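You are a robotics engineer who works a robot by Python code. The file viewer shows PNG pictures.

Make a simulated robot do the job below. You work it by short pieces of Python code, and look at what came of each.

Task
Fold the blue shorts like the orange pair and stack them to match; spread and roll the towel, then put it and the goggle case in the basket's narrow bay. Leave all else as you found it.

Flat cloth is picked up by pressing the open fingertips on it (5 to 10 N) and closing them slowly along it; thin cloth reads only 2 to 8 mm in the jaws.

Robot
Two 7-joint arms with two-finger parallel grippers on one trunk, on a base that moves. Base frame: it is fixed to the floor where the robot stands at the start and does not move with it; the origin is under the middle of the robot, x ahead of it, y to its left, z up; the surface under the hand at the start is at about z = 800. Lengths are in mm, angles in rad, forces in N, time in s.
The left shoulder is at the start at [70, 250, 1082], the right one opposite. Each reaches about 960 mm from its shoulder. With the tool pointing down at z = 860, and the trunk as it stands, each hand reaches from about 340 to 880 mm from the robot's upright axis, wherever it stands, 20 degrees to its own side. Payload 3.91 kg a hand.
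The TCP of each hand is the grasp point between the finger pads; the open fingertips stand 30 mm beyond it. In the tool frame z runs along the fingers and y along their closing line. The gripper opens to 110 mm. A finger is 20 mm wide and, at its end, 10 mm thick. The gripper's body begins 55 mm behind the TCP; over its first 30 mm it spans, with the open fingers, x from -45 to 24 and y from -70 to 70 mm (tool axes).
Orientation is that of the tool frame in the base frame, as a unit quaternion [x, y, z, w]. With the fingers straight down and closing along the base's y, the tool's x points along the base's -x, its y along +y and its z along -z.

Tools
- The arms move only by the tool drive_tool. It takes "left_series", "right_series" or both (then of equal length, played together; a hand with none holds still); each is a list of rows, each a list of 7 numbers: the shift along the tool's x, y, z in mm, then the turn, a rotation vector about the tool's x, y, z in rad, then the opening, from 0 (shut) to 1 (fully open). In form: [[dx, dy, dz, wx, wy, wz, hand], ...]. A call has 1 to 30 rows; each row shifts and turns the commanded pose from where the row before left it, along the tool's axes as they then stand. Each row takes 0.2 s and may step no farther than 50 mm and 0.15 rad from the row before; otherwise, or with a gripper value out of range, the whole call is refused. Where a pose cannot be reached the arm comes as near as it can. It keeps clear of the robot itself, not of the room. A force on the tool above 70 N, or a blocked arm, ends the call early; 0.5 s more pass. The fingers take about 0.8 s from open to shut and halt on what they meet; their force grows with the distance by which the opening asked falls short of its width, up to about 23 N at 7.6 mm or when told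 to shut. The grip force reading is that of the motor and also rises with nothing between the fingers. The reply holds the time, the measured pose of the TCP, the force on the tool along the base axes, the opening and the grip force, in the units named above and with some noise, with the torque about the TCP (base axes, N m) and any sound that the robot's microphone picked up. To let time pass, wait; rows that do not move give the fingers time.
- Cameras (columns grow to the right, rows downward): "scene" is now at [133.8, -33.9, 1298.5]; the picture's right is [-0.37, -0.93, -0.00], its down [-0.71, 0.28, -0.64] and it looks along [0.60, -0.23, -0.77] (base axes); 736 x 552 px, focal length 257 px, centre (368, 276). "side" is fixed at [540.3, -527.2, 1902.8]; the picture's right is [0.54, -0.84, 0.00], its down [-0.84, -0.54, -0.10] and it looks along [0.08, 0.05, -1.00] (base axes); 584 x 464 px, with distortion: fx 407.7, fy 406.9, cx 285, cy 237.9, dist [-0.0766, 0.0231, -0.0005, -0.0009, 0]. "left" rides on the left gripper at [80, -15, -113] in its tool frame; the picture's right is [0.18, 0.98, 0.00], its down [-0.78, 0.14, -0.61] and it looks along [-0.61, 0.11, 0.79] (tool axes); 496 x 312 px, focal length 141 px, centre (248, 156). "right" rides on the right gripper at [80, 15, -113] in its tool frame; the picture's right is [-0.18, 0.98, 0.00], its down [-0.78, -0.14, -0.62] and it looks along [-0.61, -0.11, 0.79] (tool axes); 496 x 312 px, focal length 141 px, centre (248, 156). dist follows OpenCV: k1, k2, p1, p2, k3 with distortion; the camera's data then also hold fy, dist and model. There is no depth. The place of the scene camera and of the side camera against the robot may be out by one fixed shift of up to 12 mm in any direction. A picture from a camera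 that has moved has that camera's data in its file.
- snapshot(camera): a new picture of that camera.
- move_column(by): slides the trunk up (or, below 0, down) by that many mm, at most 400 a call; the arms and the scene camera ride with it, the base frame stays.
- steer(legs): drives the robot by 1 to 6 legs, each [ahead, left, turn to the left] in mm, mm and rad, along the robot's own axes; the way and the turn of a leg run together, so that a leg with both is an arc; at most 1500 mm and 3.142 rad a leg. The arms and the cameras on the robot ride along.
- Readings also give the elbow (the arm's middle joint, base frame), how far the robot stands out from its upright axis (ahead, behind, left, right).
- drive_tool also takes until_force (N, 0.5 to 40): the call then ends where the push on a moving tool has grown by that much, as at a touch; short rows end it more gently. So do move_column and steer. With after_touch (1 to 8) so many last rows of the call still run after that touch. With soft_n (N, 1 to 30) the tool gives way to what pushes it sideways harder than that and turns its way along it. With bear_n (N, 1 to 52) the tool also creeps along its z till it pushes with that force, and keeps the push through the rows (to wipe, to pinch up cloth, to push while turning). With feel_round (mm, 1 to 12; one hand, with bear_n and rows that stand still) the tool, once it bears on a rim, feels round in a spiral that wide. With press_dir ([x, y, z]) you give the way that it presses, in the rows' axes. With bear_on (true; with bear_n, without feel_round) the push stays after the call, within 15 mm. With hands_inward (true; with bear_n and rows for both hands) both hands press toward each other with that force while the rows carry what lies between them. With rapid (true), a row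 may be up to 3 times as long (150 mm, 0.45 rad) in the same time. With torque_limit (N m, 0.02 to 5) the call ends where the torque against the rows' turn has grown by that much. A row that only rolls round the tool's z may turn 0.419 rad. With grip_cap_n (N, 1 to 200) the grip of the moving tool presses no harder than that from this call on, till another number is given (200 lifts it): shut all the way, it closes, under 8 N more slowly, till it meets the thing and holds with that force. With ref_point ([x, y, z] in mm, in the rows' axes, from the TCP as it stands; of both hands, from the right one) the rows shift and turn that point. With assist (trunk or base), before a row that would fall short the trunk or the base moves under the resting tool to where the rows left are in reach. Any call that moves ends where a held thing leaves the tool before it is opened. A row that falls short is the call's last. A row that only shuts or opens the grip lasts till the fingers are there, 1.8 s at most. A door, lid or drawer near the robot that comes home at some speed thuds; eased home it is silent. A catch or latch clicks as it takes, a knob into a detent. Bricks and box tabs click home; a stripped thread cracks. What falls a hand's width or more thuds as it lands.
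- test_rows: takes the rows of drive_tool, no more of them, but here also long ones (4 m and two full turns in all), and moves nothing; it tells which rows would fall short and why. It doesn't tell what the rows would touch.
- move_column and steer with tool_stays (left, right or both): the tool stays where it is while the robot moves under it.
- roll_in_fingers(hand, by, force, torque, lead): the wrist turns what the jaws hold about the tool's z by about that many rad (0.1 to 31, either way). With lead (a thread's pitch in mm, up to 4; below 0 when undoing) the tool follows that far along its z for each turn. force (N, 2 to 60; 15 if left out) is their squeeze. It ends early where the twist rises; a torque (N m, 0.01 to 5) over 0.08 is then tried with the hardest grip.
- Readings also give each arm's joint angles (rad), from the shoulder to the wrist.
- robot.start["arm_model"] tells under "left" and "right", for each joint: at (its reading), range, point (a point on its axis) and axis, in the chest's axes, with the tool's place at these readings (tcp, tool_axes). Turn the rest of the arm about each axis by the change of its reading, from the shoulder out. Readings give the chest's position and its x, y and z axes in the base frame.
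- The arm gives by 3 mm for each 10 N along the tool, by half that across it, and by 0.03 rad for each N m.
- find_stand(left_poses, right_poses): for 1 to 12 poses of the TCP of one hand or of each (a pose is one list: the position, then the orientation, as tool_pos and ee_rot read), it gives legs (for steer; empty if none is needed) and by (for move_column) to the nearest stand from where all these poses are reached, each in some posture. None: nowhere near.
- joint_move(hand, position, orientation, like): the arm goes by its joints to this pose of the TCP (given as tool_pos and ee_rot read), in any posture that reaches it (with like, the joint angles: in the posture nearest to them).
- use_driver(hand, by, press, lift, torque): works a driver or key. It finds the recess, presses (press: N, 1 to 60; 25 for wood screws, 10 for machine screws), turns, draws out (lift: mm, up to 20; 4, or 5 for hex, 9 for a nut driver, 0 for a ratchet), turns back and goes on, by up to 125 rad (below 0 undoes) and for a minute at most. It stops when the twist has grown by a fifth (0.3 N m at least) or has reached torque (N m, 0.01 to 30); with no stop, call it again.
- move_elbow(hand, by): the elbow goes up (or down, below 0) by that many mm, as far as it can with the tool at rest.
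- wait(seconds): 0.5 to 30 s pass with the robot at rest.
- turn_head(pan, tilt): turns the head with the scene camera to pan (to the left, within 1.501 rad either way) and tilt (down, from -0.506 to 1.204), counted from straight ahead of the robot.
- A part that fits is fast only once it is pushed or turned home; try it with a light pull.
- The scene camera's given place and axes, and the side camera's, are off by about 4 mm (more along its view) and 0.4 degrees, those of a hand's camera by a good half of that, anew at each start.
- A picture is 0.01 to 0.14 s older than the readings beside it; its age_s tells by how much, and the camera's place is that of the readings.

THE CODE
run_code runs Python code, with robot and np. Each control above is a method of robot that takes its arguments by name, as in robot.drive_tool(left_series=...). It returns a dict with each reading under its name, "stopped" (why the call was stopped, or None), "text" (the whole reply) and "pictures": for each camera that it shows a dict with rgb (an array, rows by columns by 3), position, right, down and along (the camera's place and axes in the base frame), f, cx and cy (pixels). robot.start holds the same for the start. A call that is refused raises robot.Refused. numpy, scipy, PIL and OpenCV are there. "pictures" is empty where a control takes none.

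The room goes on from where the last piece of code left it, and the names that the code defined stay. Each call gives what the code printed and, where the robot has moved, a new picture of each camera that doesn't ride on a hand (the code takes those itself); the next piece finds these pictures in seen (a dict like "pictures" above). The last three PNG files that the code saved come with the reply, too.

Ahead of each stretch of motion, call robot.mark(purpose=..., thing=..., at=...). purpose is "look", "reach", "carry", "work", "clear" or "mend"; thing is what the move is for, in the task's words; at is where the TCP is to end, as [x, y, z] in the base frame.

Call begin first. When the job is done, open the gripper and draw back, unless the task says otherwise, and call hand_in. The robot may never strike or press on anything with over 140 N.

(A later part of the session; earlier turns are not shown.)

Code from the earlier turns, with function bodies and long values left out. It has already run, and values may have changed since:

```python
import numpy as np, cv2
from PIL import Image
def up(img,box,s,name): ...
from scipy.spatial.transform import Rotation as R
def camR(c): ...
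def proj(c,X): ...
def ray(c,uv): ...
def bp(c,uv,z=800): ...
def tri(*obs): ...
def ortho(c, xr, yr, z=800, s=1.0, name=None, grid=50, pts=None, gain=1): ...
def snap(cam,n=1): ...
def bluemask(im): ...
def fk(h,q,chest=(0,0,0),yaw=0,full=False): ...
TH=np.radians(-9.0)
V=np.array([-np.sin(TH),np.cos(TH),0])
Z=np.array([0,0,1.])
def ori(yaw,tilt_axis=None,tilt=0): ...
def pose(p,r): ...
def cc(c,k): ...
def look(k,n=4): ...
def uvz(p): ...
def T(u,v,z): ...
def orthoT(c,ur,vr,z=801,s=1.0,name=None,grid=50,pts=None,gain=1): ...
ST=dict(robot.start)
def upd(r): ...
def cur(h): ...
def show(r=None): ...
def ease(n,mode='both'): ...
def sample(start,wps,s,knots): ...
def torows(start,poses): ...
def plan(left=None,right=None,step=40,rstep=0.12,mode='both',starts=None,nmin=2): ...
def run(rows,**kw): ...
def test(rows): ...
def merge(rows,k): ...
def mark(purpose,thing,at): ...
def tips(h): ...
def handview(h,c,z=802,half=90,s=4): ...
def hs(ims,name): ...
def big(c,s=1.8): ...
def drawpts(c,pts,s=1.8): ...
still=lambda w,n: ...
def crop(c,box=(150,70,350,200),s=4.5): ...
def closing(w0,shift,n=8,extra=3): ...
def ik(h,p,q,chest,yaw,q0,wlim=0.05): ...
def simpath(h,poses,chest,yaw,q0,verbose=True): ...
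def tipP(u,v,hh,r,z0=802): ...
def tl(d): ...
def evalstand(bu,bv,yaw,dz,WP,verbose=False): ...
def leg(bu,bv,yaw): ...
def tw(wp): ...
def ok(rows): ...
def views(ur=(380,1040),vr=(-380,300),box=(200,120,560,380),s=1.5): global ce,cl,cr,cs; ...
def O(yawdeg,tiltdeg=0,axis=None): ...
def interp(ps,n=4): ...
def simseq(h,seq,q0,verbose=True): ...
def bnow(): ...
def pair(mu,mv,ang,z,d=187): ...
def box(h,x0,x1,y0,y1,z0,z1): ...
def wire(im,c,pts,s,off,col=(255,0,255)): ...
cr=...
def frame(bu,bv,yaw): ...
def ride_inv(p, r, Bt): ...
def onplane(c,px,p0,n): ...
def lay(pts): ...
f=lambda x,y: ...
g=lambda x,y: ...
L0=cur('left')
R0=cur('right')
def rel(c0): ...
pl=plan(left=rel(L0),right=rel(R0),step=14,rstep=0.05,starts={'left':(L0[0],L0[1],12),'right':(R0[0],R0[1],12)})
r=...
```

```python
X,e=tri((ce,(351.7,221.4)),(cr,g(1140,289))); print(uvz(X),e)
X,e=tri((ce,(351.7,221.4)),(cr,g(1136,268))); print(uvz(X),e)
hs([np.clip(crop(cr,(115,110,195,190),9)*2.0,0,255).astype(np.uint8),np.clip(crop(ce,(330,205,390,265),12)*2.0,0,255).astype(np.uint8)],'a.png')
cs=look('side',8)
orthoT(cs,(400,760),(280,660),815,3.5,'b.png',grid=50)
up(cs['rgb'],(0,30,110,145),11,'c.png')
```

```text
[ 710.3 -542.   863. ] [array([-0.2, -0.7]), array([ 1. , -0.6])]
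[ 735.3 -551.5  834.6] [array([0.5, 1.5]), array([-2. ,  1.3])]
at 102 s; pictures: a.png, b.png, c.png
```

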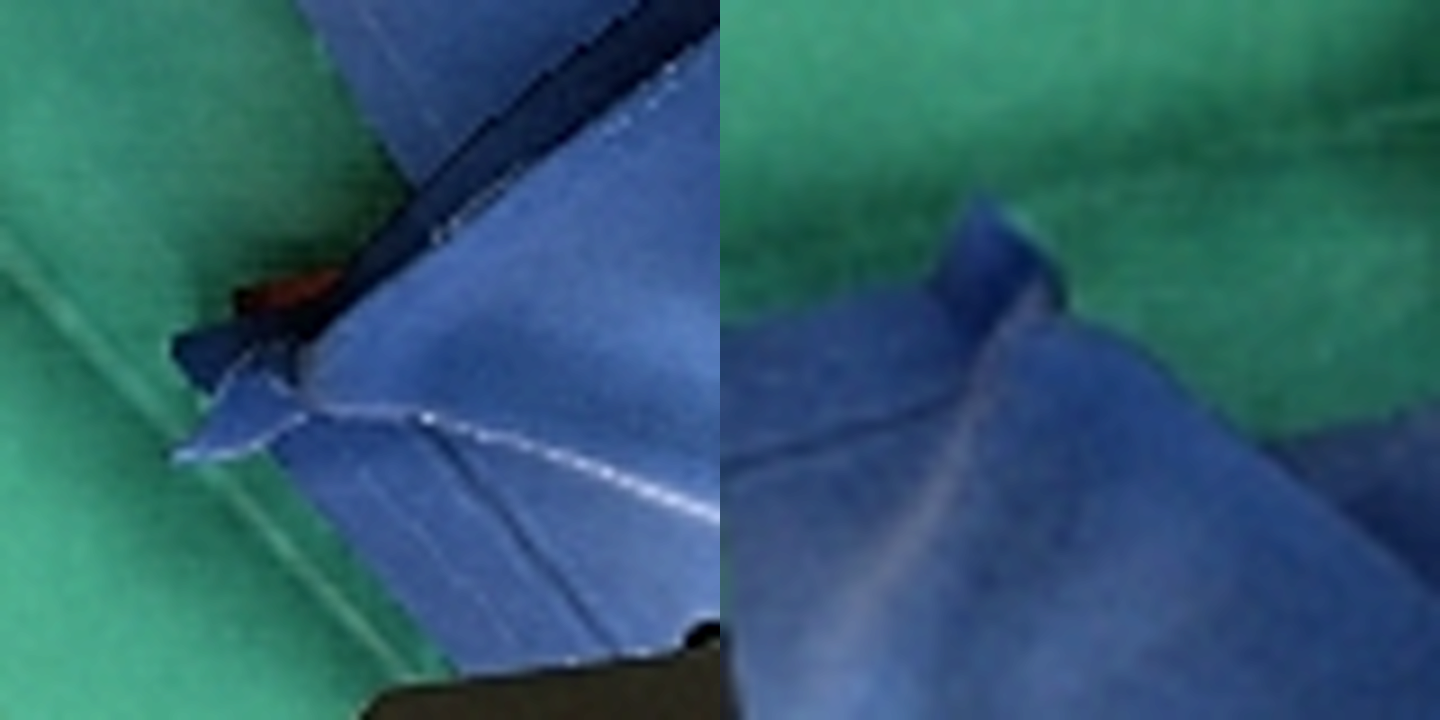

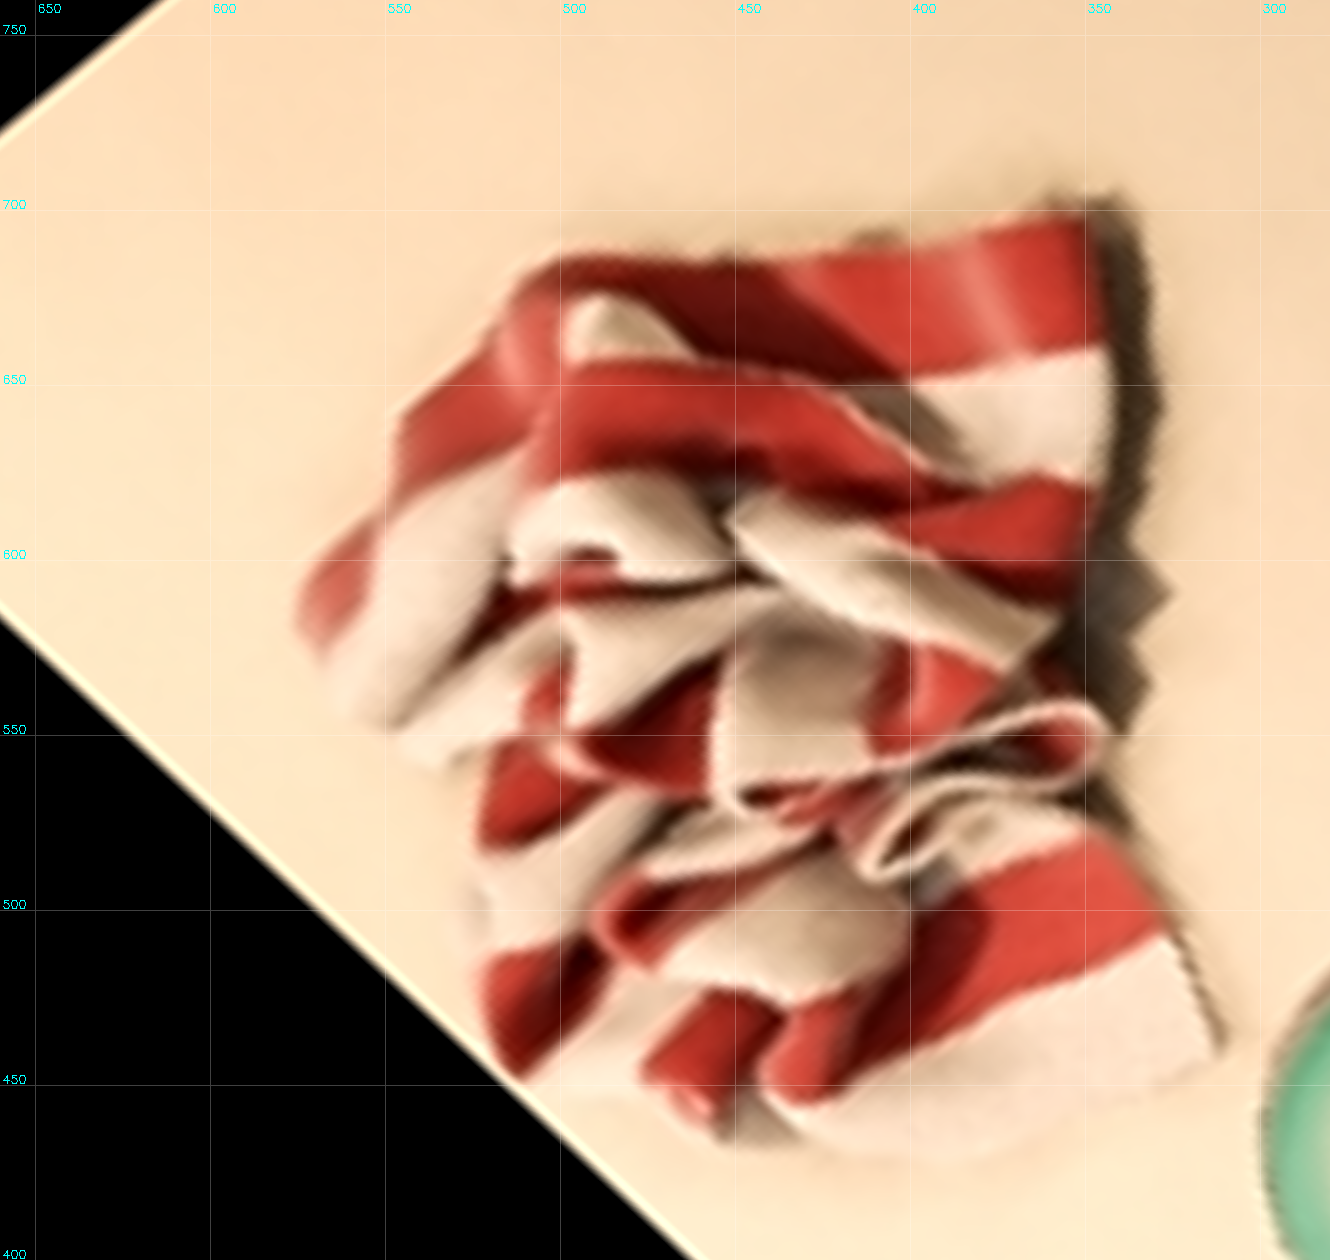

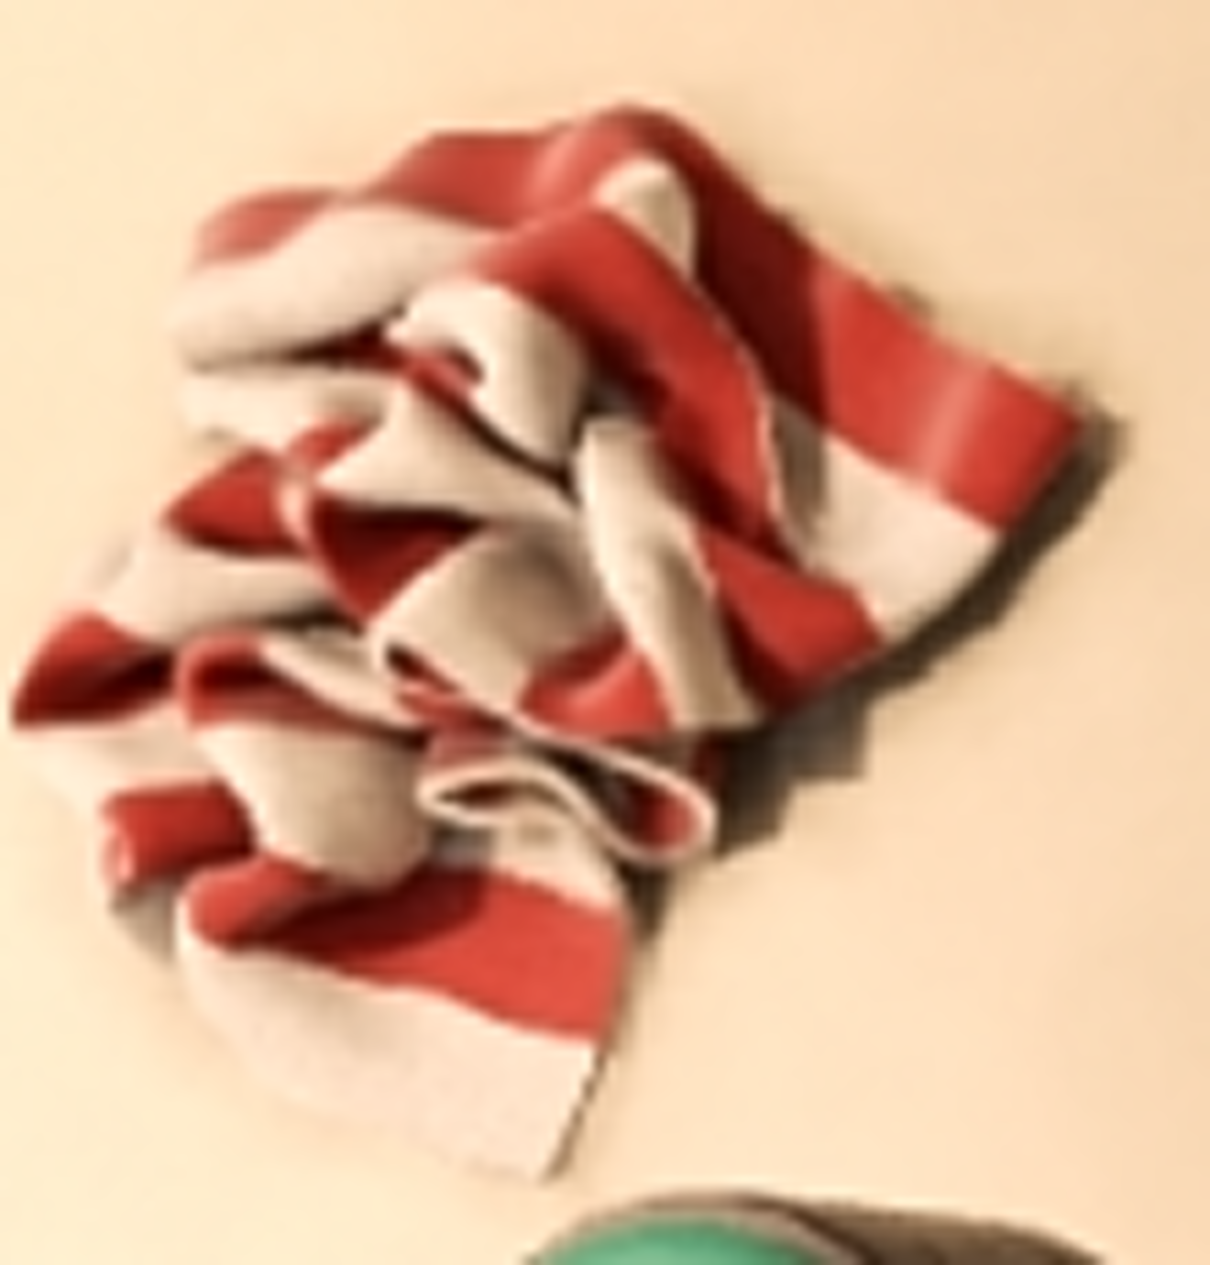

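```python
def chestclear(p,B):
    d=R.from_euler('z',-(TH+B[2])).apply(p-T(B[0],B[1],0)); dx=max(d[0]-160,0); dy=max(abs(d[1])-165,0); return np.hypot(dx,dy)
QN={'left':np.array([1.6,0.2,-1.6,1.7,-1.5,1.5,1.0]),'right':np.array([1.6,0.2,1.6,1.7,-1.5,-1.5,-2.0])}
# find the right arm's normal-shoulder posture
for seed in [[1.6,0.2,1.6,1.7,1.5,-1.5,-2],[1.6,0.2,-1.6,1.7,1.5,-1.5,-2],[1.6,0.2,1.6,1.7,-1.5,1.5,1]]:
    q,e,er=ik('right',T(600,-100,850),O(180),T(0,0,1082),TH,np.array(seed)); print(np.round(q,2).tolist(),round(e),uvz(fk('right',q,T(0,0,1082),TH,True)[2][3]))
QN['right']=np.array([1.6,0.2,1.6,1.7,1.5,-1.5,-2])
far=[(T(682,372,835),O(180)),(T(780,365,1000),O(180)),(T(890,380,1170),O(180)),(T(890,240,990),O(180)),(T(890,100,840),O(180))]
near=[(T(480,340,835),O(205)),(T(465,360,1000),O(190)),(T(440,380,1170),O(180)),(T(440,240,990),O(180)),(T(440,100,840),O(180))]
for B,fh,nh in [((170,110,0.35,1082),'right','left'),((150,100,0.45,1082),'right','left'),((150,150,0.35,1082),'right','left'),((150,130,0.45,1150),'right','left'),((160,340,-0.35,1082),'left','right')]:
    print('B',B,'chest',[round(chestclear(p,B)) for p,_ in near])
    for h,S in((fh,far),(nh,near)):
        q,_,_=ik(h,*S[0],T(B[0],B[1],B[3]),TH+B[2],QN[h]); q,w=simseq(h,[(p,r_,B) for p,r_ in [S[0]]+S],q,B==(150,100,0.45,1082)); print(h,round(w))
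```

```text
[1.91, -0.37, 2.54, 1.09, 0.86, 1.19, -0.37] 160 [ 427.2 -113.2 1194. ]
[1.58, 0.51, -1.7, 1.64, 1.57, -1.45, -2.01] 0 [ 426.3 -424.2 1084.8]
[1.91, -0.37, 2.54, 1.09, -2.29, -1.19, 2.77] 160 [ 427.2 -113.2 1194. ]
B (170, 110, 0.35, 1082) chest [210, 203, 186, 138, 90]
right 209
left 0
B (150, 100, 0.45, 1082) chest [242, 237, 223, 162, 101]
r [682. 372. 835.] err 178 [1.49, -0.37, 2.54, 0.06, 0.62, 1.56, 0.78] elb [ 596.6  189.6 1036.8]
r [ 780.  365. 1000.] err 162 [1.75, -0.35, 2.12, 0.06, 1.08, 1.79, 0.75] elb [ 603.5  180.1 1142.9]
r [ 890.  380. 1170.] err 76 [1.95, -0.28, 1.84, 0.11, 1.38, 1.9, 0.63] elb [ 606.2  145.7 1223.5]
r [890. 240. 990.] err 18 [2.13, -0.37, 2.54, 1.06, 0.74, 1.31, 0.15] elb [ 555.   170.  1268.4]
r [890. 100. 840.] err 13 [2.0, -0.33, 2.46, 1.44, 0.96, 0.97, -0.27] elb [ 584.5  166.9 1228.5]
right 178
l [480. 340. 835.] err 0 [1.62, 0.52, -1.8, 2.2, -1.65, 1.38, 1.67] elb [ 341.   675.8 1096.9]
l [ 465.  360. 1000.] err 0 [2.02, 0.61, -1.72, 2.22, -1.2, 1.45, 1.28] elb [ 283.8  680.9 1227.5]
l [ 440.  380. 1170.] err 0 [2.41, 0.66, -1.71, 2.03, -0.81, 1.63, 0.9] elb [ 199.5  659.4 1323.9]
l [440. 240. 990.] err 0 [2.12, 0.29, -1.73, 2.24, -1.13, 1.26, 1.39] elb [ 358.5  586.  1284.2]
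l [440. 100. 840.] err 0 [1.67, -0.14, -1.77, 2.07, -1.59, 1.34, 1.76] elb [ 486.3  457.2 1116.6]
left 0
B (150, 150, 0.35, 1082) chest [215, 208, 191, 143, 95]
right 198
left 0
B (150, 130, 0.45, 1150) chest [228, 224, 210, 149, 88]
right 182
left 0
B (160, 340, -0.35, 1082) chest [141, 120, 89, 137, 185]
left 0
right 477
at 102 s; pictures: none, as the robot has not moved
```

```python
QN['right']=np.array([1.58,0.3,-1.7,1.64,1.57,-1.45,-2.01])
for B,fh,nh in [((170,110,0.35,1082),'right','left'),((150,120,0.5,1082),'right','left'),((170,150,0.45,1082),'right','left'),((160,340,-0.35,1082),'left','right')]:
    print('B',B,'chest',[round(chestclear(p,B)) for p,_ in near])
    for h,S in((fh,far),(nh,near)):
        q,_,_=ik(h,*S[0],T(B[0],B[1],B[3]),TH+B[2],QN[h]); q,w=simseq(h,[(p,r_,B) for p,r_ in [S[0]]+S],q,B in[(170,150,0.45,1082),(160,340,-0.35,1082)]); print(h,round(w))
def side_ori(h,incl,roll=0):
    # fingers point inward (along the roll axis), incl deg below level, camera up; roll deg winds toward the robot
    s=-1 if h=='left' else 1; a=np.radians(incl)
    z=s*V*np.cos(a)-Z*np.sin(a); x=s*V*np.sin(a)+Z*np.cos(a); y=np.cross(z,x)
    return R.from_matrix(np.c_[x,y,z])*R.from_rotvec([0,0,-s*np.radians(roll)])
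vc=230
for B in [(250,vc,0,1082),(250,vc,0,1200)]:
  print(B)
  for h,s in(('left',1),('right',-1)):
    S=[(T(880,vc+s*115,825),side_ori(h,28),B)]
    for k in range(0,331,55): S.append((T(870-k*0.3,vc+s*115,940),side_ori(h,0,k),B))
    q,e,_=ik(h,*S[0][:2],T(B[0],B[1],B[3]),TH,np.array([1.7,0.5,-1.9,1.7,2.2,-1.0,2.6]))
    simseq(h,[S[0]]+S,q)
```

```text
B (170, 110, 0.35, 1082) chest [210, 203, 186, 138, 90]
right 24
left 0
B (150, 120, 0.5, 1082) chest [235, 232, 219, 152, 85]
right 0
left 0
B (170, 150, 0.45, 1082) chest [202, 197, 183, 122, 61]
r [682. 372. 835.] err 0 [1.6, 0.36, -1.76, 1.68, 1.58, -1.39, -1.37] elb [ 734.4   11.4 1092.3]
r [ 780.  365. 1000.] err 0 [1.89, 0.37, -1.78, 1.41, 1.88, -1.53, -1.69] elb [ 718.8   -0.3 1198.8]
r [ 890.  380. 1170.] err 0 [2.05, 0.07, -1.91, 0.58, 2.08, -1.81, -2.2] elb [ 665.   102.5 1261.5]
r [890. 240. 990.] err 0 [1.9, 0.59, -1.87, 1.34, 1.86, -1.53, -1.99] elb [ 721.2  -89.7 1189.6]
r [890. 100. 840.] err 0 [1.62, 0.93, -1.78, 1.57, 1.6, -1.4, -2.06] elb [ 701.1 -212.7 1092. ]
right 0
l [480. 340. 835.] err 0 [1.63, 0.4, -1.81, 2.25, -1.66, 1.37, 1.84] elb [ 398.8  693.2 1101.9]
l [ 465.  360. 1000.] err 0 [2.03, 0.5, -1.67, 2.26, -1.18, 1.42, 1.44] elb [ 336.7  703.9 1239.7]
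l [ 440.  380. 1170.] err 0 [2.39, 0.59, -1.61, 2.08, -0.77, 1.6, 1.04] elb [ 242.   692.1 1334.5]
l [440. 240. 990.] err 0 [2.14, 0.15, -1.68, 2.24, -1.11, 1.22, 1.52] elb [ 404.   589.6 1297.1]
l [440. 100. 840.] err 0 [1.58, -0.27, -1.72, 2.02, -1.62, 1.42, 1.84] elb [ 517.5  458.1 1084.9]
left 0
B (160, 340, -0.35, 1082) chest [141, 120, 89, 137, 185]
l [682. 372. 835.] err 0 [1.59, 0.87, -1.76, 2.1, -1.65, 1.42, 1.58] elb [ 665.1  737.4 1083.7]
l [ 780.  365. 1000.] err 0 [1.97, 0.79, -1.83, 1.77, -1.29, 1.55, 1.29] elb [ 659.   715.1 1191.5]
l [ 890.  380. 1170.] err 0 [2.23, 0.56, -2.03, 1.16, -1.04, 1.74, 0.86] elb [ 639.8  643.9 1289.2]
l [890. 240. 990.] err 0 [1.89, 0.38, -1.9, 1.15, -1.22, 1.51, 1.06] elb [ 693.3  553.5 1195.1]
l [890. 100. 840.] err 0 [1.56, 0.01, -1.77, 0.68, -1.42, 1.44, 1.01] elb [ 679.3  401.3 1075.4]
left 0
r [480. 340. 835.] err 0 [1.61, -0.03, -1.76, 2.06, 1.51, -1.39, -1.83] elb [ 523.8  -21.3 1094.2]
r [ 465.  360. 1000.] err 0 [2.0, -0.04, -1.54, 2.03, 1.96, -1.39, -1.62] elb [ 491.    -4.8 1249.2]
r [ 440.  380. 1170.] err 0 [2.29, -0.02, -1.34, 1.82, 2.31, -1.56, -1.57] elb [ 427.1    9.9 1349.6]
r [440. 240. 990.] err 0 [2.03, 0.28, -1.62, 2.3, 1.96, -1.34, -1.54] elb [ 433.6 -122.5 1256.4]
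r [440. 100. 840.] err 0 [1.67, 0.69, -1.87, 2.43, 1.45, -1.35, -1.75] elb [ 354.6 -251.1 1111.9]
right 0
(250, 230, 0, 1082)
l [880. 345. 825.] err 0 [0.91, 0.69, -1.0, 1.51, 2.02, -1.05, 1.99] elb [576.  723.9 895.9]
l [870. 345. 940.] err 0 [0.65, 0.5, -0.45, 1.57, 2.12, -1.18, 2.0] elb [548.  666.  811.8]
l [853.5 345.  940. ] err 0 [0.56, 0.38, -0.26, 1.63, 1.95, -1.31, 1.13] elb [533.2 624.4 776.6]
l [837. 345. 940.] err 0 [0.52, 0.36, -0.22, 1.69, 1.91, -1.33, 0.21] elb [520.9 618.6 765.7]
l [820.5 345.  940. ] err 0 [0.48, 0.36, -0.2, 1.75, 1.9, -1.32, -0.73] elb [508.7 620.1 758.9]
l [804. 345. 940.] err 0 [0.44, 0.37, -0.19, 1.8, 1.9, -1.32, -1.67] elb [496.5 622.  752.7]
l [787.5 345.  940. ] err 0 [0.4, 0.29, -0.1, 1.85, 1.83, -1.39, -2.58] elb [484.  595.2 736.2]
l [771. 345. 940.] err 131 [0.52, -0.17, 0.33, 2.15, 1.58, -1.98, -2.97] elb [530.3 419.5 749.1]
r [880. 115. 825.] err 0 [0.9, 0.69, -0.99, 1.51, 2.02, -1.05, 1.98] elb [ 574.1 -261.   895.9]
r [870. 115. 940.] err 0 [0.65, 0.5, -0.44, 1.57, 2.12, -1.19, 2.0] elb [ 546.6 -202.7  812.1]
r [853.5 115.  940. ] err 0 [0.56, 0.38, -0.25, 1.63, 1.95, -1.31, 1.13] elb [ 532.1 -161.7  777.5]
r [837. 115. 940.] err 0 [0.52, 0.36, -0.21, 1.69, 1.92, -1.33, 0.2] elb [ 519.8 -156.4  766.9]
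r [820.5 115.  940. ] err 0 [0.48, 0.37, -0.2, 1.74, 1.91, -1.33, -0.73] elb [ 507.5 -158.   760. ]
r [804. 115. 940.] err 0 [0.44, 0.37, -0.18, 1.8, 1.9, -1.32, -1.67] elb [ 495.1 -159.9  753.8]
r [787.5 115.  940. ] err 0 [0.39, 0.29, -0.1, 1.85, 1.83, -1.4, -2.59] elb [ 482.8 -132.4  737.1]
r [771. 115. 940.] err 131 [0.52, -0.17, 0.33, 2.15, 1.59, -1.98, -2.97] elb [530.2  42.  749.5]
(250, 230, 0, 1200)
l [880. 345. 825.] err 0 [0.74, 0.59, -0.94, 1.32, 1.96, -1.05, 1.77] elb [557.4 690.  956.8]
l [870. 345. 940.] err 0 [0.52, 0.42, -0.43, 1.41, 2.08, -1.26, 1.76] elb [517.7 638.7 891.1]
l [853.5 345.  940. ] err 0 [0.45, 0.34, -0.28, 1.47, 1.95, -1.34, 0.86] elb [498.2 610.9 867.2]
l [837. 345. 940.] err 0 [0.4, 0.34, -0.25, 1.53, 1.93, -1.35, -0.07] elb [483.2 609.2 858.8]
l [820.5 345.  940. ] err 0 [0.36, 0.34, -0.24, 1.59, 1.92, -1.34, -1.01] elb [468.7 611.6 852.9]
l [804. 345. 940.] err 0 [0.32, 0.34, -0.22, 1.64, 1.91, -1.34, -1.96] elb [453.8 612.1 847. ]
l [787.5 345.  940. ] err 0 [0.26, 0.22, -0.07, 1.69, 1.77, -1.48, -2.86] elb [436.  565.4 827. ]
l [771. 345. 940.] err 214 [0.39, -0.14, 0.32, 2.19, 1.61, -1.98, -2.97] elb [487.3 431.9 841.3]
r [880. 115. 825.] err 0 [0.74, 0.59, -0.93, 1.32, 1.97, -1.06, 1.76] elb [ 555.9 -227.   957.3]
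r [870. 115. 940.] err 0 [0.52, 0.42, -0.42, 1.4, 2.09, -1.27, 1.75] elb [ 516.7 -175.7  892.1]
r [853.5 115.  940. ] err 0 [0.44, 0.34, -0.27, 1.46, 1.95, -1.35, 0.86] elb [ 497.5 -148.6  868.5]
r [837. 115. 940.] err 0 [0.4, 0.34, -0.25, 1.52, 1.93, -1.36, -0.08] elb [ 482.5 -147.1  860.2]
r [820.5 115.  940. ] err 0 [0.36, 0.35, -0.23, 1.58, 1.92, -1.35, -1.02] elb [ 467.8 -149.6  854.3]
r [804. 115. 940.] err 0 [0.31, 0.35, -0.21, 1.64, 1.91, -1.35, -1.96] elb [ 452.9 -150.   848.3]
r [787.5 115.  940. ] err 0 [0.25, 0.21, -0.06, 1.69, 1.78, -1.48, -2.87] elb [ 435.4 -102.6  828. ]
r [771. 115. 940.] err 215 [0.39, -0.14, 0.33, 2.19, 1.62, -1.98, -2.97] elb [487.2  30.  841.8]
at 102 s; pictures: none, as the robot has not moved
```

```python
def side_ori(h,incl,roll=0):
    # fingers point inward along the roll axis, incl deg below level, camera up; roll deg winds away from the robot
    s=-1 if h=='left' else 1; a=np.radians(incl)
    z=s*V*np.cos(a)-Z*np.sin(a); x=s*V*np.sin(a)+Z*np.cos(a); y=np.cross(z,x)
    return R.from_matrix(np.c_[x,y,z])*R.from_rotvec([0,0,s*np.radians(roll)])
print(uvz(side_ori('left',0,90).apply([1,0,0])),uvz(side_ori('right',0,90).apply([1,0,0])))
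for B in [(0,vc,0,1082),(80,vc,0,1150)]:
  print(B)
  for h,s in(('left',1),('right',-1)):
    S=[(T(410,vc+s*115,825),side_ori(h,28),B)]
    for k in range(0,331,55): S.append((T(430+k*0.3,vc+s*115,940),side_ori(h,0,k),B))
    q,e,_=ik(h,*S[0][:2],T(B[0],B[1],B[3]),TH,np.array([1.7,0.8,-1.9,2.1,-0.3,0.6,-1.6]))
    if h=='left': simseq(h,[S[0]]+S,q)
far=[(T(682,372,835),O(180)),(T(770,365,1000),O(180)),(T(850,380,1170),O(180)),(T(850,240,990),O(180)),(T(850,80,840),O(180))]
near=[(T(480,340,835),O(205)),(T(450,360,1000),O(190)),(T(400,380,1170),O(180)),(T(400,240,990),O(180)),(T(400,80,840),O(180))]
QN['right']=np.array([1.6,0.3,-1.7,1.7,-1.5,1.45,1.2])
for B,fh,nh in [((110,110,0.45,1082),'right','left'),((130,330,-0.4,1082),'left','right'),((110,320,-0.35,1082),'left','right')]:
    print('B',B,'chest',[round(chestclear(p,B)) for p,_ in near])
    for h,S in((fh,far),(nh,near)):
        q,_,_=ik(h,*S[0],T(B[0],B[1],B[3]),TH+B[2],QN[h]); q,w=simseq(h,[(p,r_,B) for p,r_ in [S[0]]+S],q,False); print(h,round(w),np.round(q,2).tolist())
    ch=T(B[0],B[1],B[3]); S=far if fh=='right' else near
    q0=np.array(ST['right_joint angles']); q1,_,_=ik('right',S[0][0]+Z*110,S[0][1],ch,TH+B[2],QN['right'])
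    Pp=np.array([fk('right',q0+(q1-q0)*t,ch,TH+B[2])[0] for t in np.linspace(0,1,9)]); d=Pp[-1]-Pp[0]; d/=np.linalg.norm(d)
    print(np.round(q1,2).tolist(),'dev',[round(np.linalg.norm(np.cross(p-Pp[0],d))) for p in Pp],'z',Pp[:,2].round())
```

```text
[ 1. -0.  0.] [ 1. -0.  0.]
(0, 230, 0, 1082)
l [410. 345. 825.] err 0 [1.22, 1.11, -1.69, 2.21, -1.02, 0.46, -1.1] elb [ 249.   831.7 1012.1]
l [430. 345. 940.] err 0 [0.82, 1.12, -1.13, 2.18, -0.35, 0.58, -1.62] elb [211.9 834.  957.6]
l [446.5 345.  940. ] err 0 [1.02, 1.12, -1.35, 2.13, -0.18, 0.58, -0.81] elb [232.4 833.8 986.3]
l [463. 345. 940.] err 0 [1.19, 1.11, -1.53, 2.08, -0.03, 0.59, 0.03] elb [ 250.6  830.4 1009.8]
l [479.5 345.  940. ] err 0 [1.3, 1.08, -1.65, 2.03, 0.06, 0.62, 0.93] elb [ 265.3  825.1 1025. ]
l [496. 345. 940.] err 0 [1.36, 1.05, -1.71, 1.98, 0.12, 0.64, 1.85] elb [ 277.9  819.  1034.8]
l [512.5 345.  940. ] err 0 [1.63, 0.98, -2.04, 1.93, 0.4, 0.71, 2.58] elb [ 304.6  804.2 1086.7]
l [529. 345. 940.] err 44 [1.92, 0.72, -2.54, 1.96, 1.01, 0.87, 2.97] elb [ 361.   737.8 1173.7]
(80, 230, 0, 1150)
l [410. 345. 825.] err 0 [0.99, 1.15, -1.74, 2.29, -1.25, 0.31, -1.11] elb [ 296.1  839.2 1047.4]
l [430. 345. 940.] err 0 [0.46, 1.17, -1.03, 2.29, -0.4, 0.54, -1.83] elb [233.  843.1 999.6]
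l [446.5 345.  940. ] err 0 [0.69, 1.18, -1.26, 2.25, -0.23, 0.53, -1.0] elb [ 259.7  844.3 1021.9]
l [463. 345. 940.] err 0 [0.89, 1.17, -1.46, 2.21, -0.08, 0.54, -0.16] elb [ 283.4  842.6 1041.9]
l [479.5 345.  940. ] err 0 [1.03, 1.15, -1.61, 2.17, 0.02, 0.55, 0.72] elb [ 302.6  838.9 1056.5]
l [496. 345. 940.] err 0 [1.12, 1.13, -1.68, 2.12, 0.09, 0.58, 1.65] elb [ 317.4  834.3 1065.4]
l [512.5 345.  940. ] err 0 [1.34, 1.08, -1.93, 2.08, 0.29, 0.62, 2.45] elb [ 345.2  825.8 1097.1]
l [529. 345. 940.] err 1 [1.81, 0.85, -2.54, 2.04, 0.83, 0.83, 2.97] elb [ 416.5  774.  1199. ]
B (110, 110, 0.45, 1082) chest [273, 255, 219, 158, 88]
right 15 [1.63, 0.86, -1.8, 1.47, -1.51, 1.39, 1.05]
left 0 [1.62, -0.22, -1.74, 2.01, -1.6, 1.38, 1.77]
[1.78, 0.27, -1.74, 1.41, -1.35, 1.49, 1.57] dev [0, 169, 285, 327, 298, 206, 84, 39, 0] z [ 969. 1026. 1075. 1086. 1075. 1058. 1021.  958.  945.]
B (130, 330, -0.4, 1082) chest [158, 123, 69, 124, 186]
left 0 [1.58, 0.09, -1.78, 0.8, -1.42, 1.43, 1.1]
right 0 [1.7, 0.67, -1.89, 2.42, -1.69, 1.33, 1.35]
[1.82, -0.08, -1.6, 1.94, -1.35, 1.43, 1.16] dev [0, 84, 138, 181, 226, 242, 196, 98, 0] z [ 969. 1020. 1069. 1104. 1141. 1169. 1142. 1041.  945.]
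B (110, 320, -0.35, 1082) chest [181, 146, 92, 140, 195]
left 0 [1.55, -0.02, -1.77, 0.6, -1.42, 1.45, 0.97]
right 0 [1.69, 0.68, -1.89, 2.4, -1.68, 1.34, 1.37]
[1.82, -0.06, -1.61, 1.9, -1.35, 1.44, 1.15] dev [0, 91, 146, 188, 227, 238, 189, 93, 0] z [ 969. 1020. 1068. 1101. 1135. 1161. 1134. 1036.  945.]
at 102 s; pictures: none, as the robot has not moved
```

```python
BS=(125,325,-0.38)
B=BS+(1082,); ch=T(B[0],B[1],B[3]); q0=np.array(ST['right_joint angles'])
for seed in ([1.8,0,-1.6,1.9,1.7,-1.4,-1.8],[1.8,0,-1.6,1.9,-1.4,1.4,1.2]):
    q1,_,_=ik('right',T(478,335,935),O(205),ch,TH+B[2],np.array(seed))
    Pp=np.array([fk('right',q0+(q1-q0)*t,ch,TH+B[2])[0] for t in np.linspace(0,1,9)]); d=Pp[-1]-Pp[0]; d/=np.linalg.norm(d)
    print(np.round(q1,2).tolist(),'dev',[round(np.linalg.norm(np.cross(p-Pp[0],d))) for p in Pp]); print(np.array([uvz(p) for p in Pp]).round().T)
mark('reach','towel',T(682,372,835))
r=upd(robot.steer(legs=[leg(*BS)])); show(r)
r=upd(robot.turn_head(pan=0.22,tilt=0.87))
ce=look('scene'); cl=look('left'); cr=look('right'); hs([big(cl),big(cr)],'b.png')
```

```text
[1.82, -0.06, -1.63, 1.94, 1.78, -1.41, -1.98] dev [0, 16, 25, 40, 64, 83, 81, 50, 0]
[[ 423.  397.  384.  412.  471.  521.  531.  503.  478.]
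 [ -58. -149. -183. -157.  -76.   45.  179.  288.  335.]
 [ 969.  986.  967.  937.  929.  953.  981.  977.  935.]]
[1.84, -0.06, -1.65, 1.94, -1.35, 1.39, 1.16] dev [0, 82, 133, 176, 222, 241, 198, 101, 0]
[[ 423.  478.  503.  533.  568.  566.  510.  455.  478.]
 [ -58. -176. -244. -230. -124.   54.  239.  343.  335.]
 [ 969. 1018. 1064. 1098. 1134. 1163. 1136. 1033.  935.]]
stopped: None
left uvz [499.2  98.6 963. ] z [   0.    1. -100.] x [-39. -92.  -1.] w 50.3 gf 0.0 F [0.1, -0.4, 0.6] q [1.87, 0.2, -1.67, 1.91, -1.31, 1.44, 0.07] elb [ 646.7  436.5 1198.1]
right uvz [423.8 -75.9 967.1] z [  -0.    0. -100.] x [-39. -92.  -0.] w 49.9 gf 0.0 F [0.4, 0.0, 0.4] q [-0.65, 2.28, 0.72, 2.28, 1.97, -1.19, -0.45] elb [ 148.8 -287.3 1291. ]
base [119.4 309. ] -0.52 chest z 1084.3 t 106.1
at 108 s; pictures: scene, side, b.png
```

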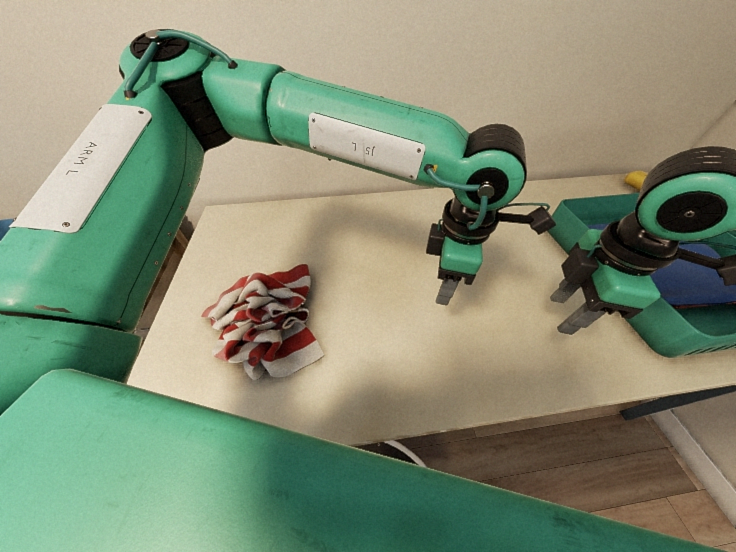

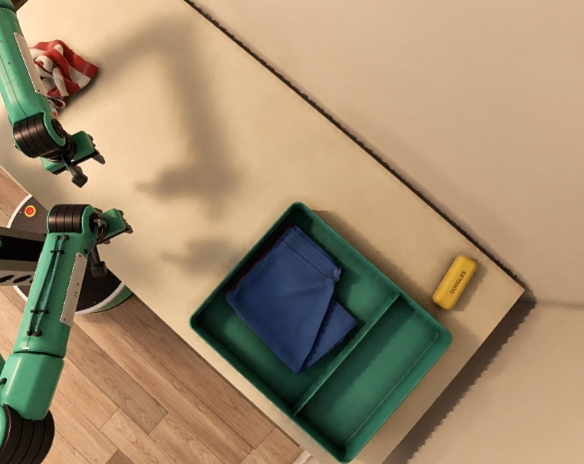

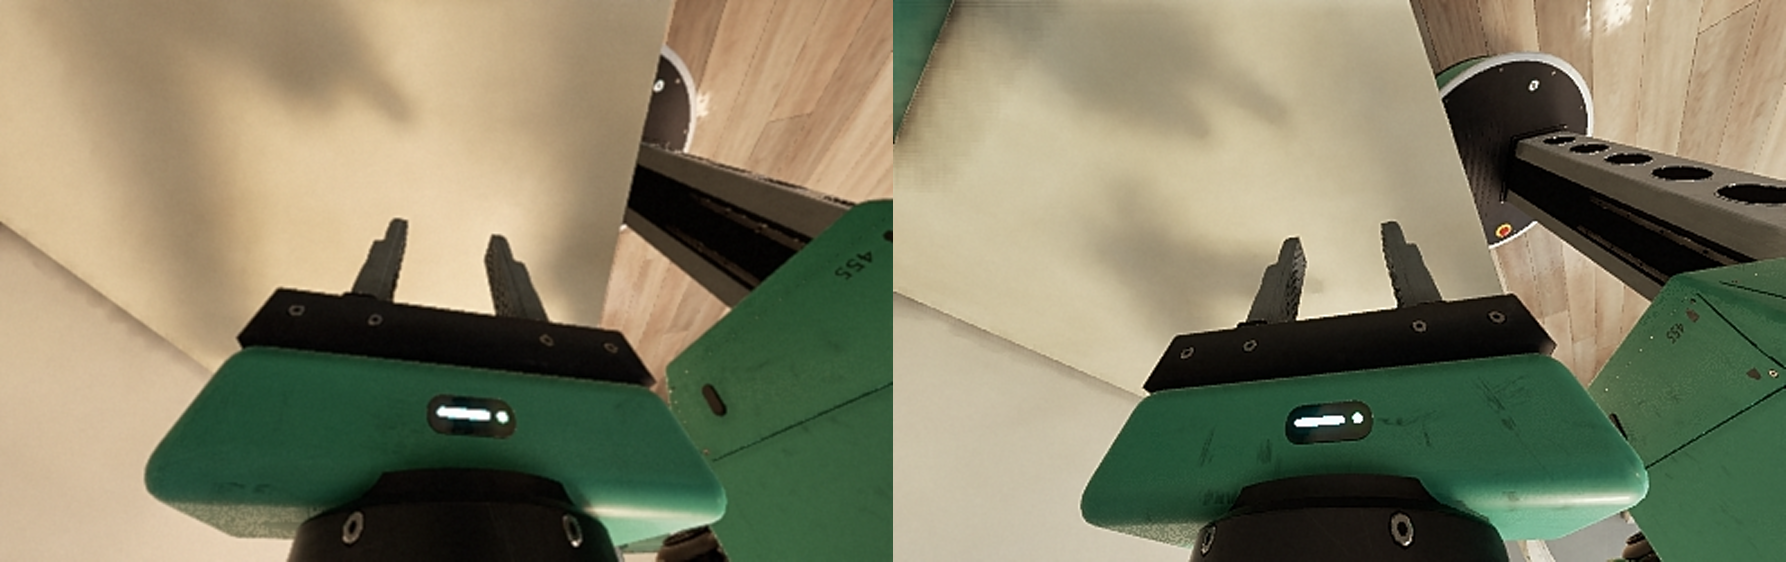

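```python
pl=plan(left=[(T(620,270,950),O(135),50),(T(680,368,900),O(182),50)],step=42,rstep=0.135)
if ok(pl):
    r=run(pl)
    mark('reach','towel',T(478,335,835))
    try:
        r=upd(robot.joint_move(hand='right',position=[float(x) for x in T(474,335,905)],orientation=[float(x) for x in O(205).as_quat()],like=[1.8,-0.06,-1.63,1.94,1.75,-1.41,-1.98]))
    except robot.Refused as e: print('refused',e)
    show(r)
    cl=look('left'); cr=look('right'); hs([big(cl),big(cr)],'b.png')
    hs([handview('left',cl,812,110,3.5),handview('right',cr,804,110,3.5)],'a.png')
```

```text
16 rows: every row is in reach
refused it found no way there; nothing moved
stopped: None
left uvz [680.  367.8 900. ] z [   0.   -0. -100.] x [100.   3.   0.] w 50.3 gf 0.0 F [0.2, -0.2, 0.9] q [1.93, 0.94, -1.99, 2.06, -1.45, 1.36, 1.46] elb [ 604.7  725.3 1163.9]
right uvz [424.6 -74.  967.4] z [  -0.    0. -100.] x [-39. -92.   0.] w 49.9 gf 0.0 F [0.2, -0.2, 0.0] q [-0.65, 2.28, 0.72, 2.28, 1.97, -1.19, -0.45] elb [ 149.8 -287.  1291.2]
base [119.4 308.9] -0.52 chest z 1084.1 t 111.9
at 112 s; pictures: scene, side, b.png, a.png
```

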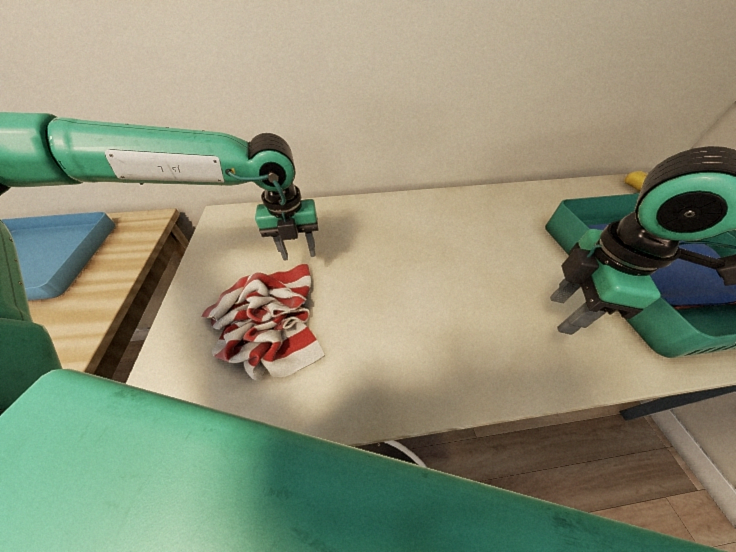

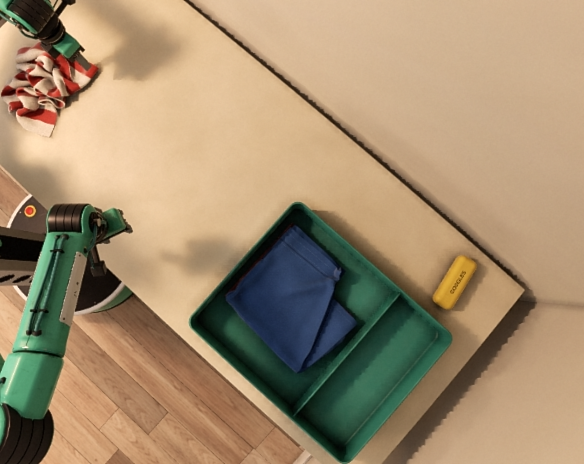

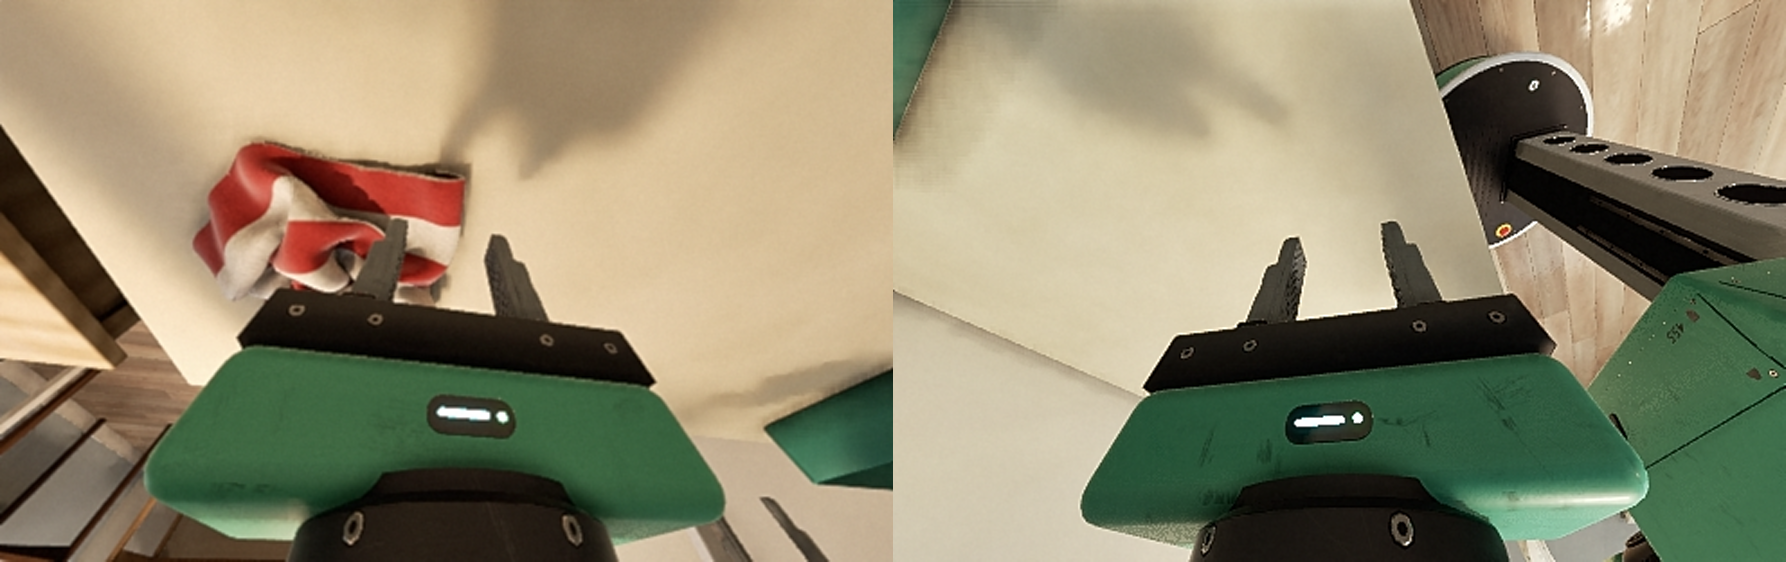

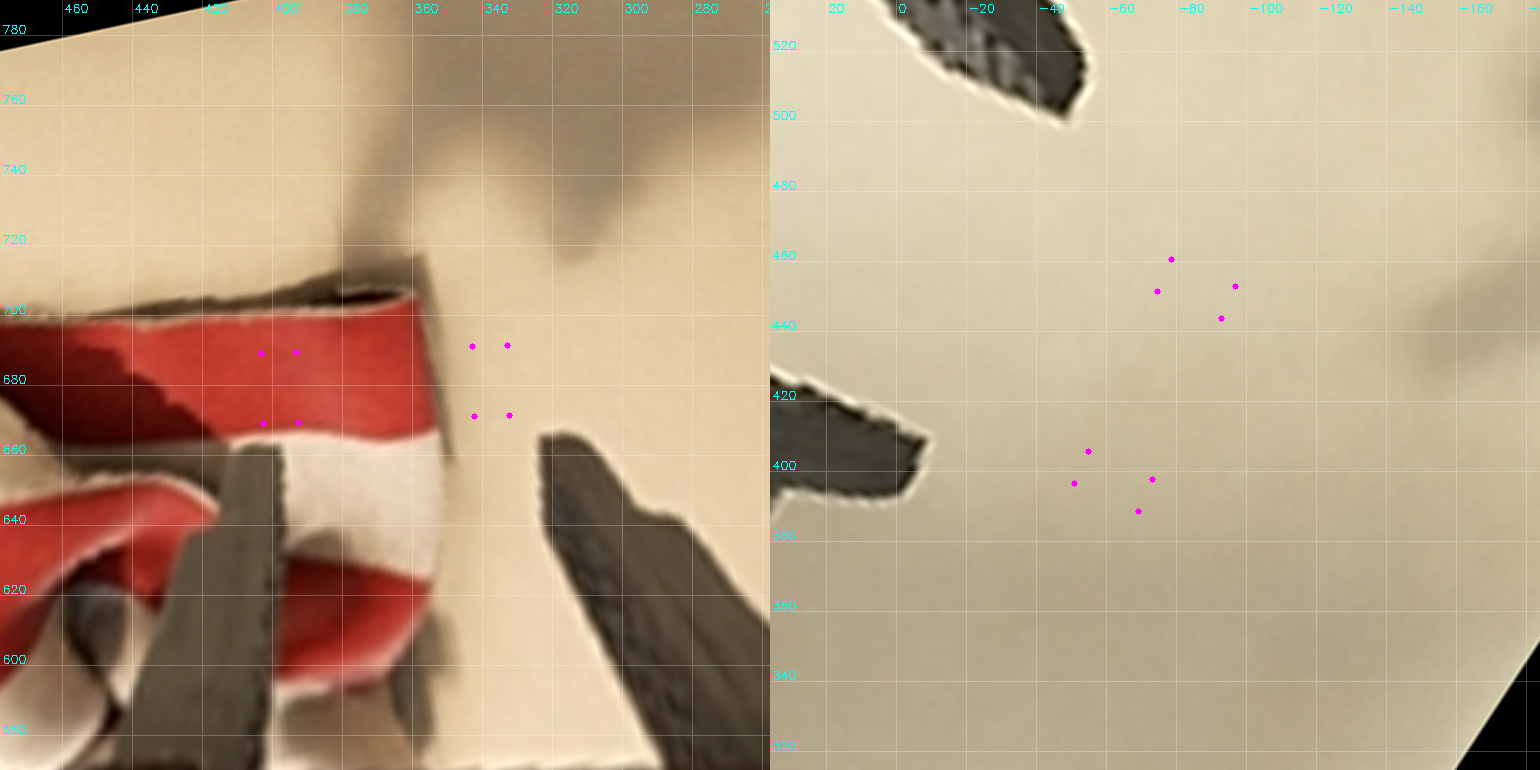

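```python
b=bnow(); ch=T(b[0],b[1],b[3]); done=False
for p,o,seed in [(T(474,335,930),O(205),[1.8,0,-1.6,1.9,-1.4,1.4,1.2]),(T(474,335,940),O(205),[1.8,0,-1.6,1.9,1.7,-1.4,-1.8]),(T(480,280,950),O(200),[1.8,0,-1.6,1.9,1.7,-1.4,-1.8]),(T(490,200,950),O(180),[1.8,0.3,-1.6,1.9,1.7,-1.4,-1.6]),(T(490,100,960),O(150),[1.8,0.5,-1.6,2.1,1.7,-1.4,-1.2]),(T(480,0,960),O(120),[1.5,0.9,-1.5,2.2,1.7,-1.4,-0.8])]:
    q1,e,_=ik('right',p,o,ch,TH+b[2],np.array(seed))
    try:
        r=upd(robot.joint_move(hand='right',position=[float(x) for x in p],orientation=[float(x) for x in o.as_quat()],like=[float(x) for x in q1])); print('went',uvz(p),np.round(q1,2).tolist()); done=True; break
    except robot.Refused as e: print('refused',uvz(p),e)
show(r)
cr=look('right'); hs([handview('right',cr,804,110,3.5),big(cr)],'a.png')
```

```text
refused [474. 335. 930.] it found no way there; nothing moved
refused [474. 335. 940.] it found no way there; nothing moved
refused [480. 280. 950.] it found no way there; nothing moved
refused [490. 200. 950.] it found no way there; nothing moved
refused [490. 100. 960.] it found no way there; nothing moved
went [480.  -0. 960.] [1.81, 0.8, -1.65, 2.18, 1.76, -1.55, -1.08]
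stopped: None
left uvz [679.6 368.2 899.9] z [   0.   -0. -100.] x [100.   3.   0.] w 50.3 gf 0.1 F [0.1, -0.3, 0.3] q [1.93, 0.95, -1.99, 2.06, -1.45, 1.36, 1.46] elb [ 604.9  726.6 1164.9]
right uvz [479.5  -0.1 959.7] z [  -0.    0. -100.] x [ 50. -86.  -0.] w 49.9 gf 0.0 F [0.2, 0.1, 0.3] q [1.76, 0.79, -1.59, 2.18, 1.75, -1.59, -1.08] elb [ 267.  -305.  1141.8]
base [119.4 308.9] -0.52 chest z 1085.0 t 118.6
at 119 s; pictures: scene, side, a.png
```

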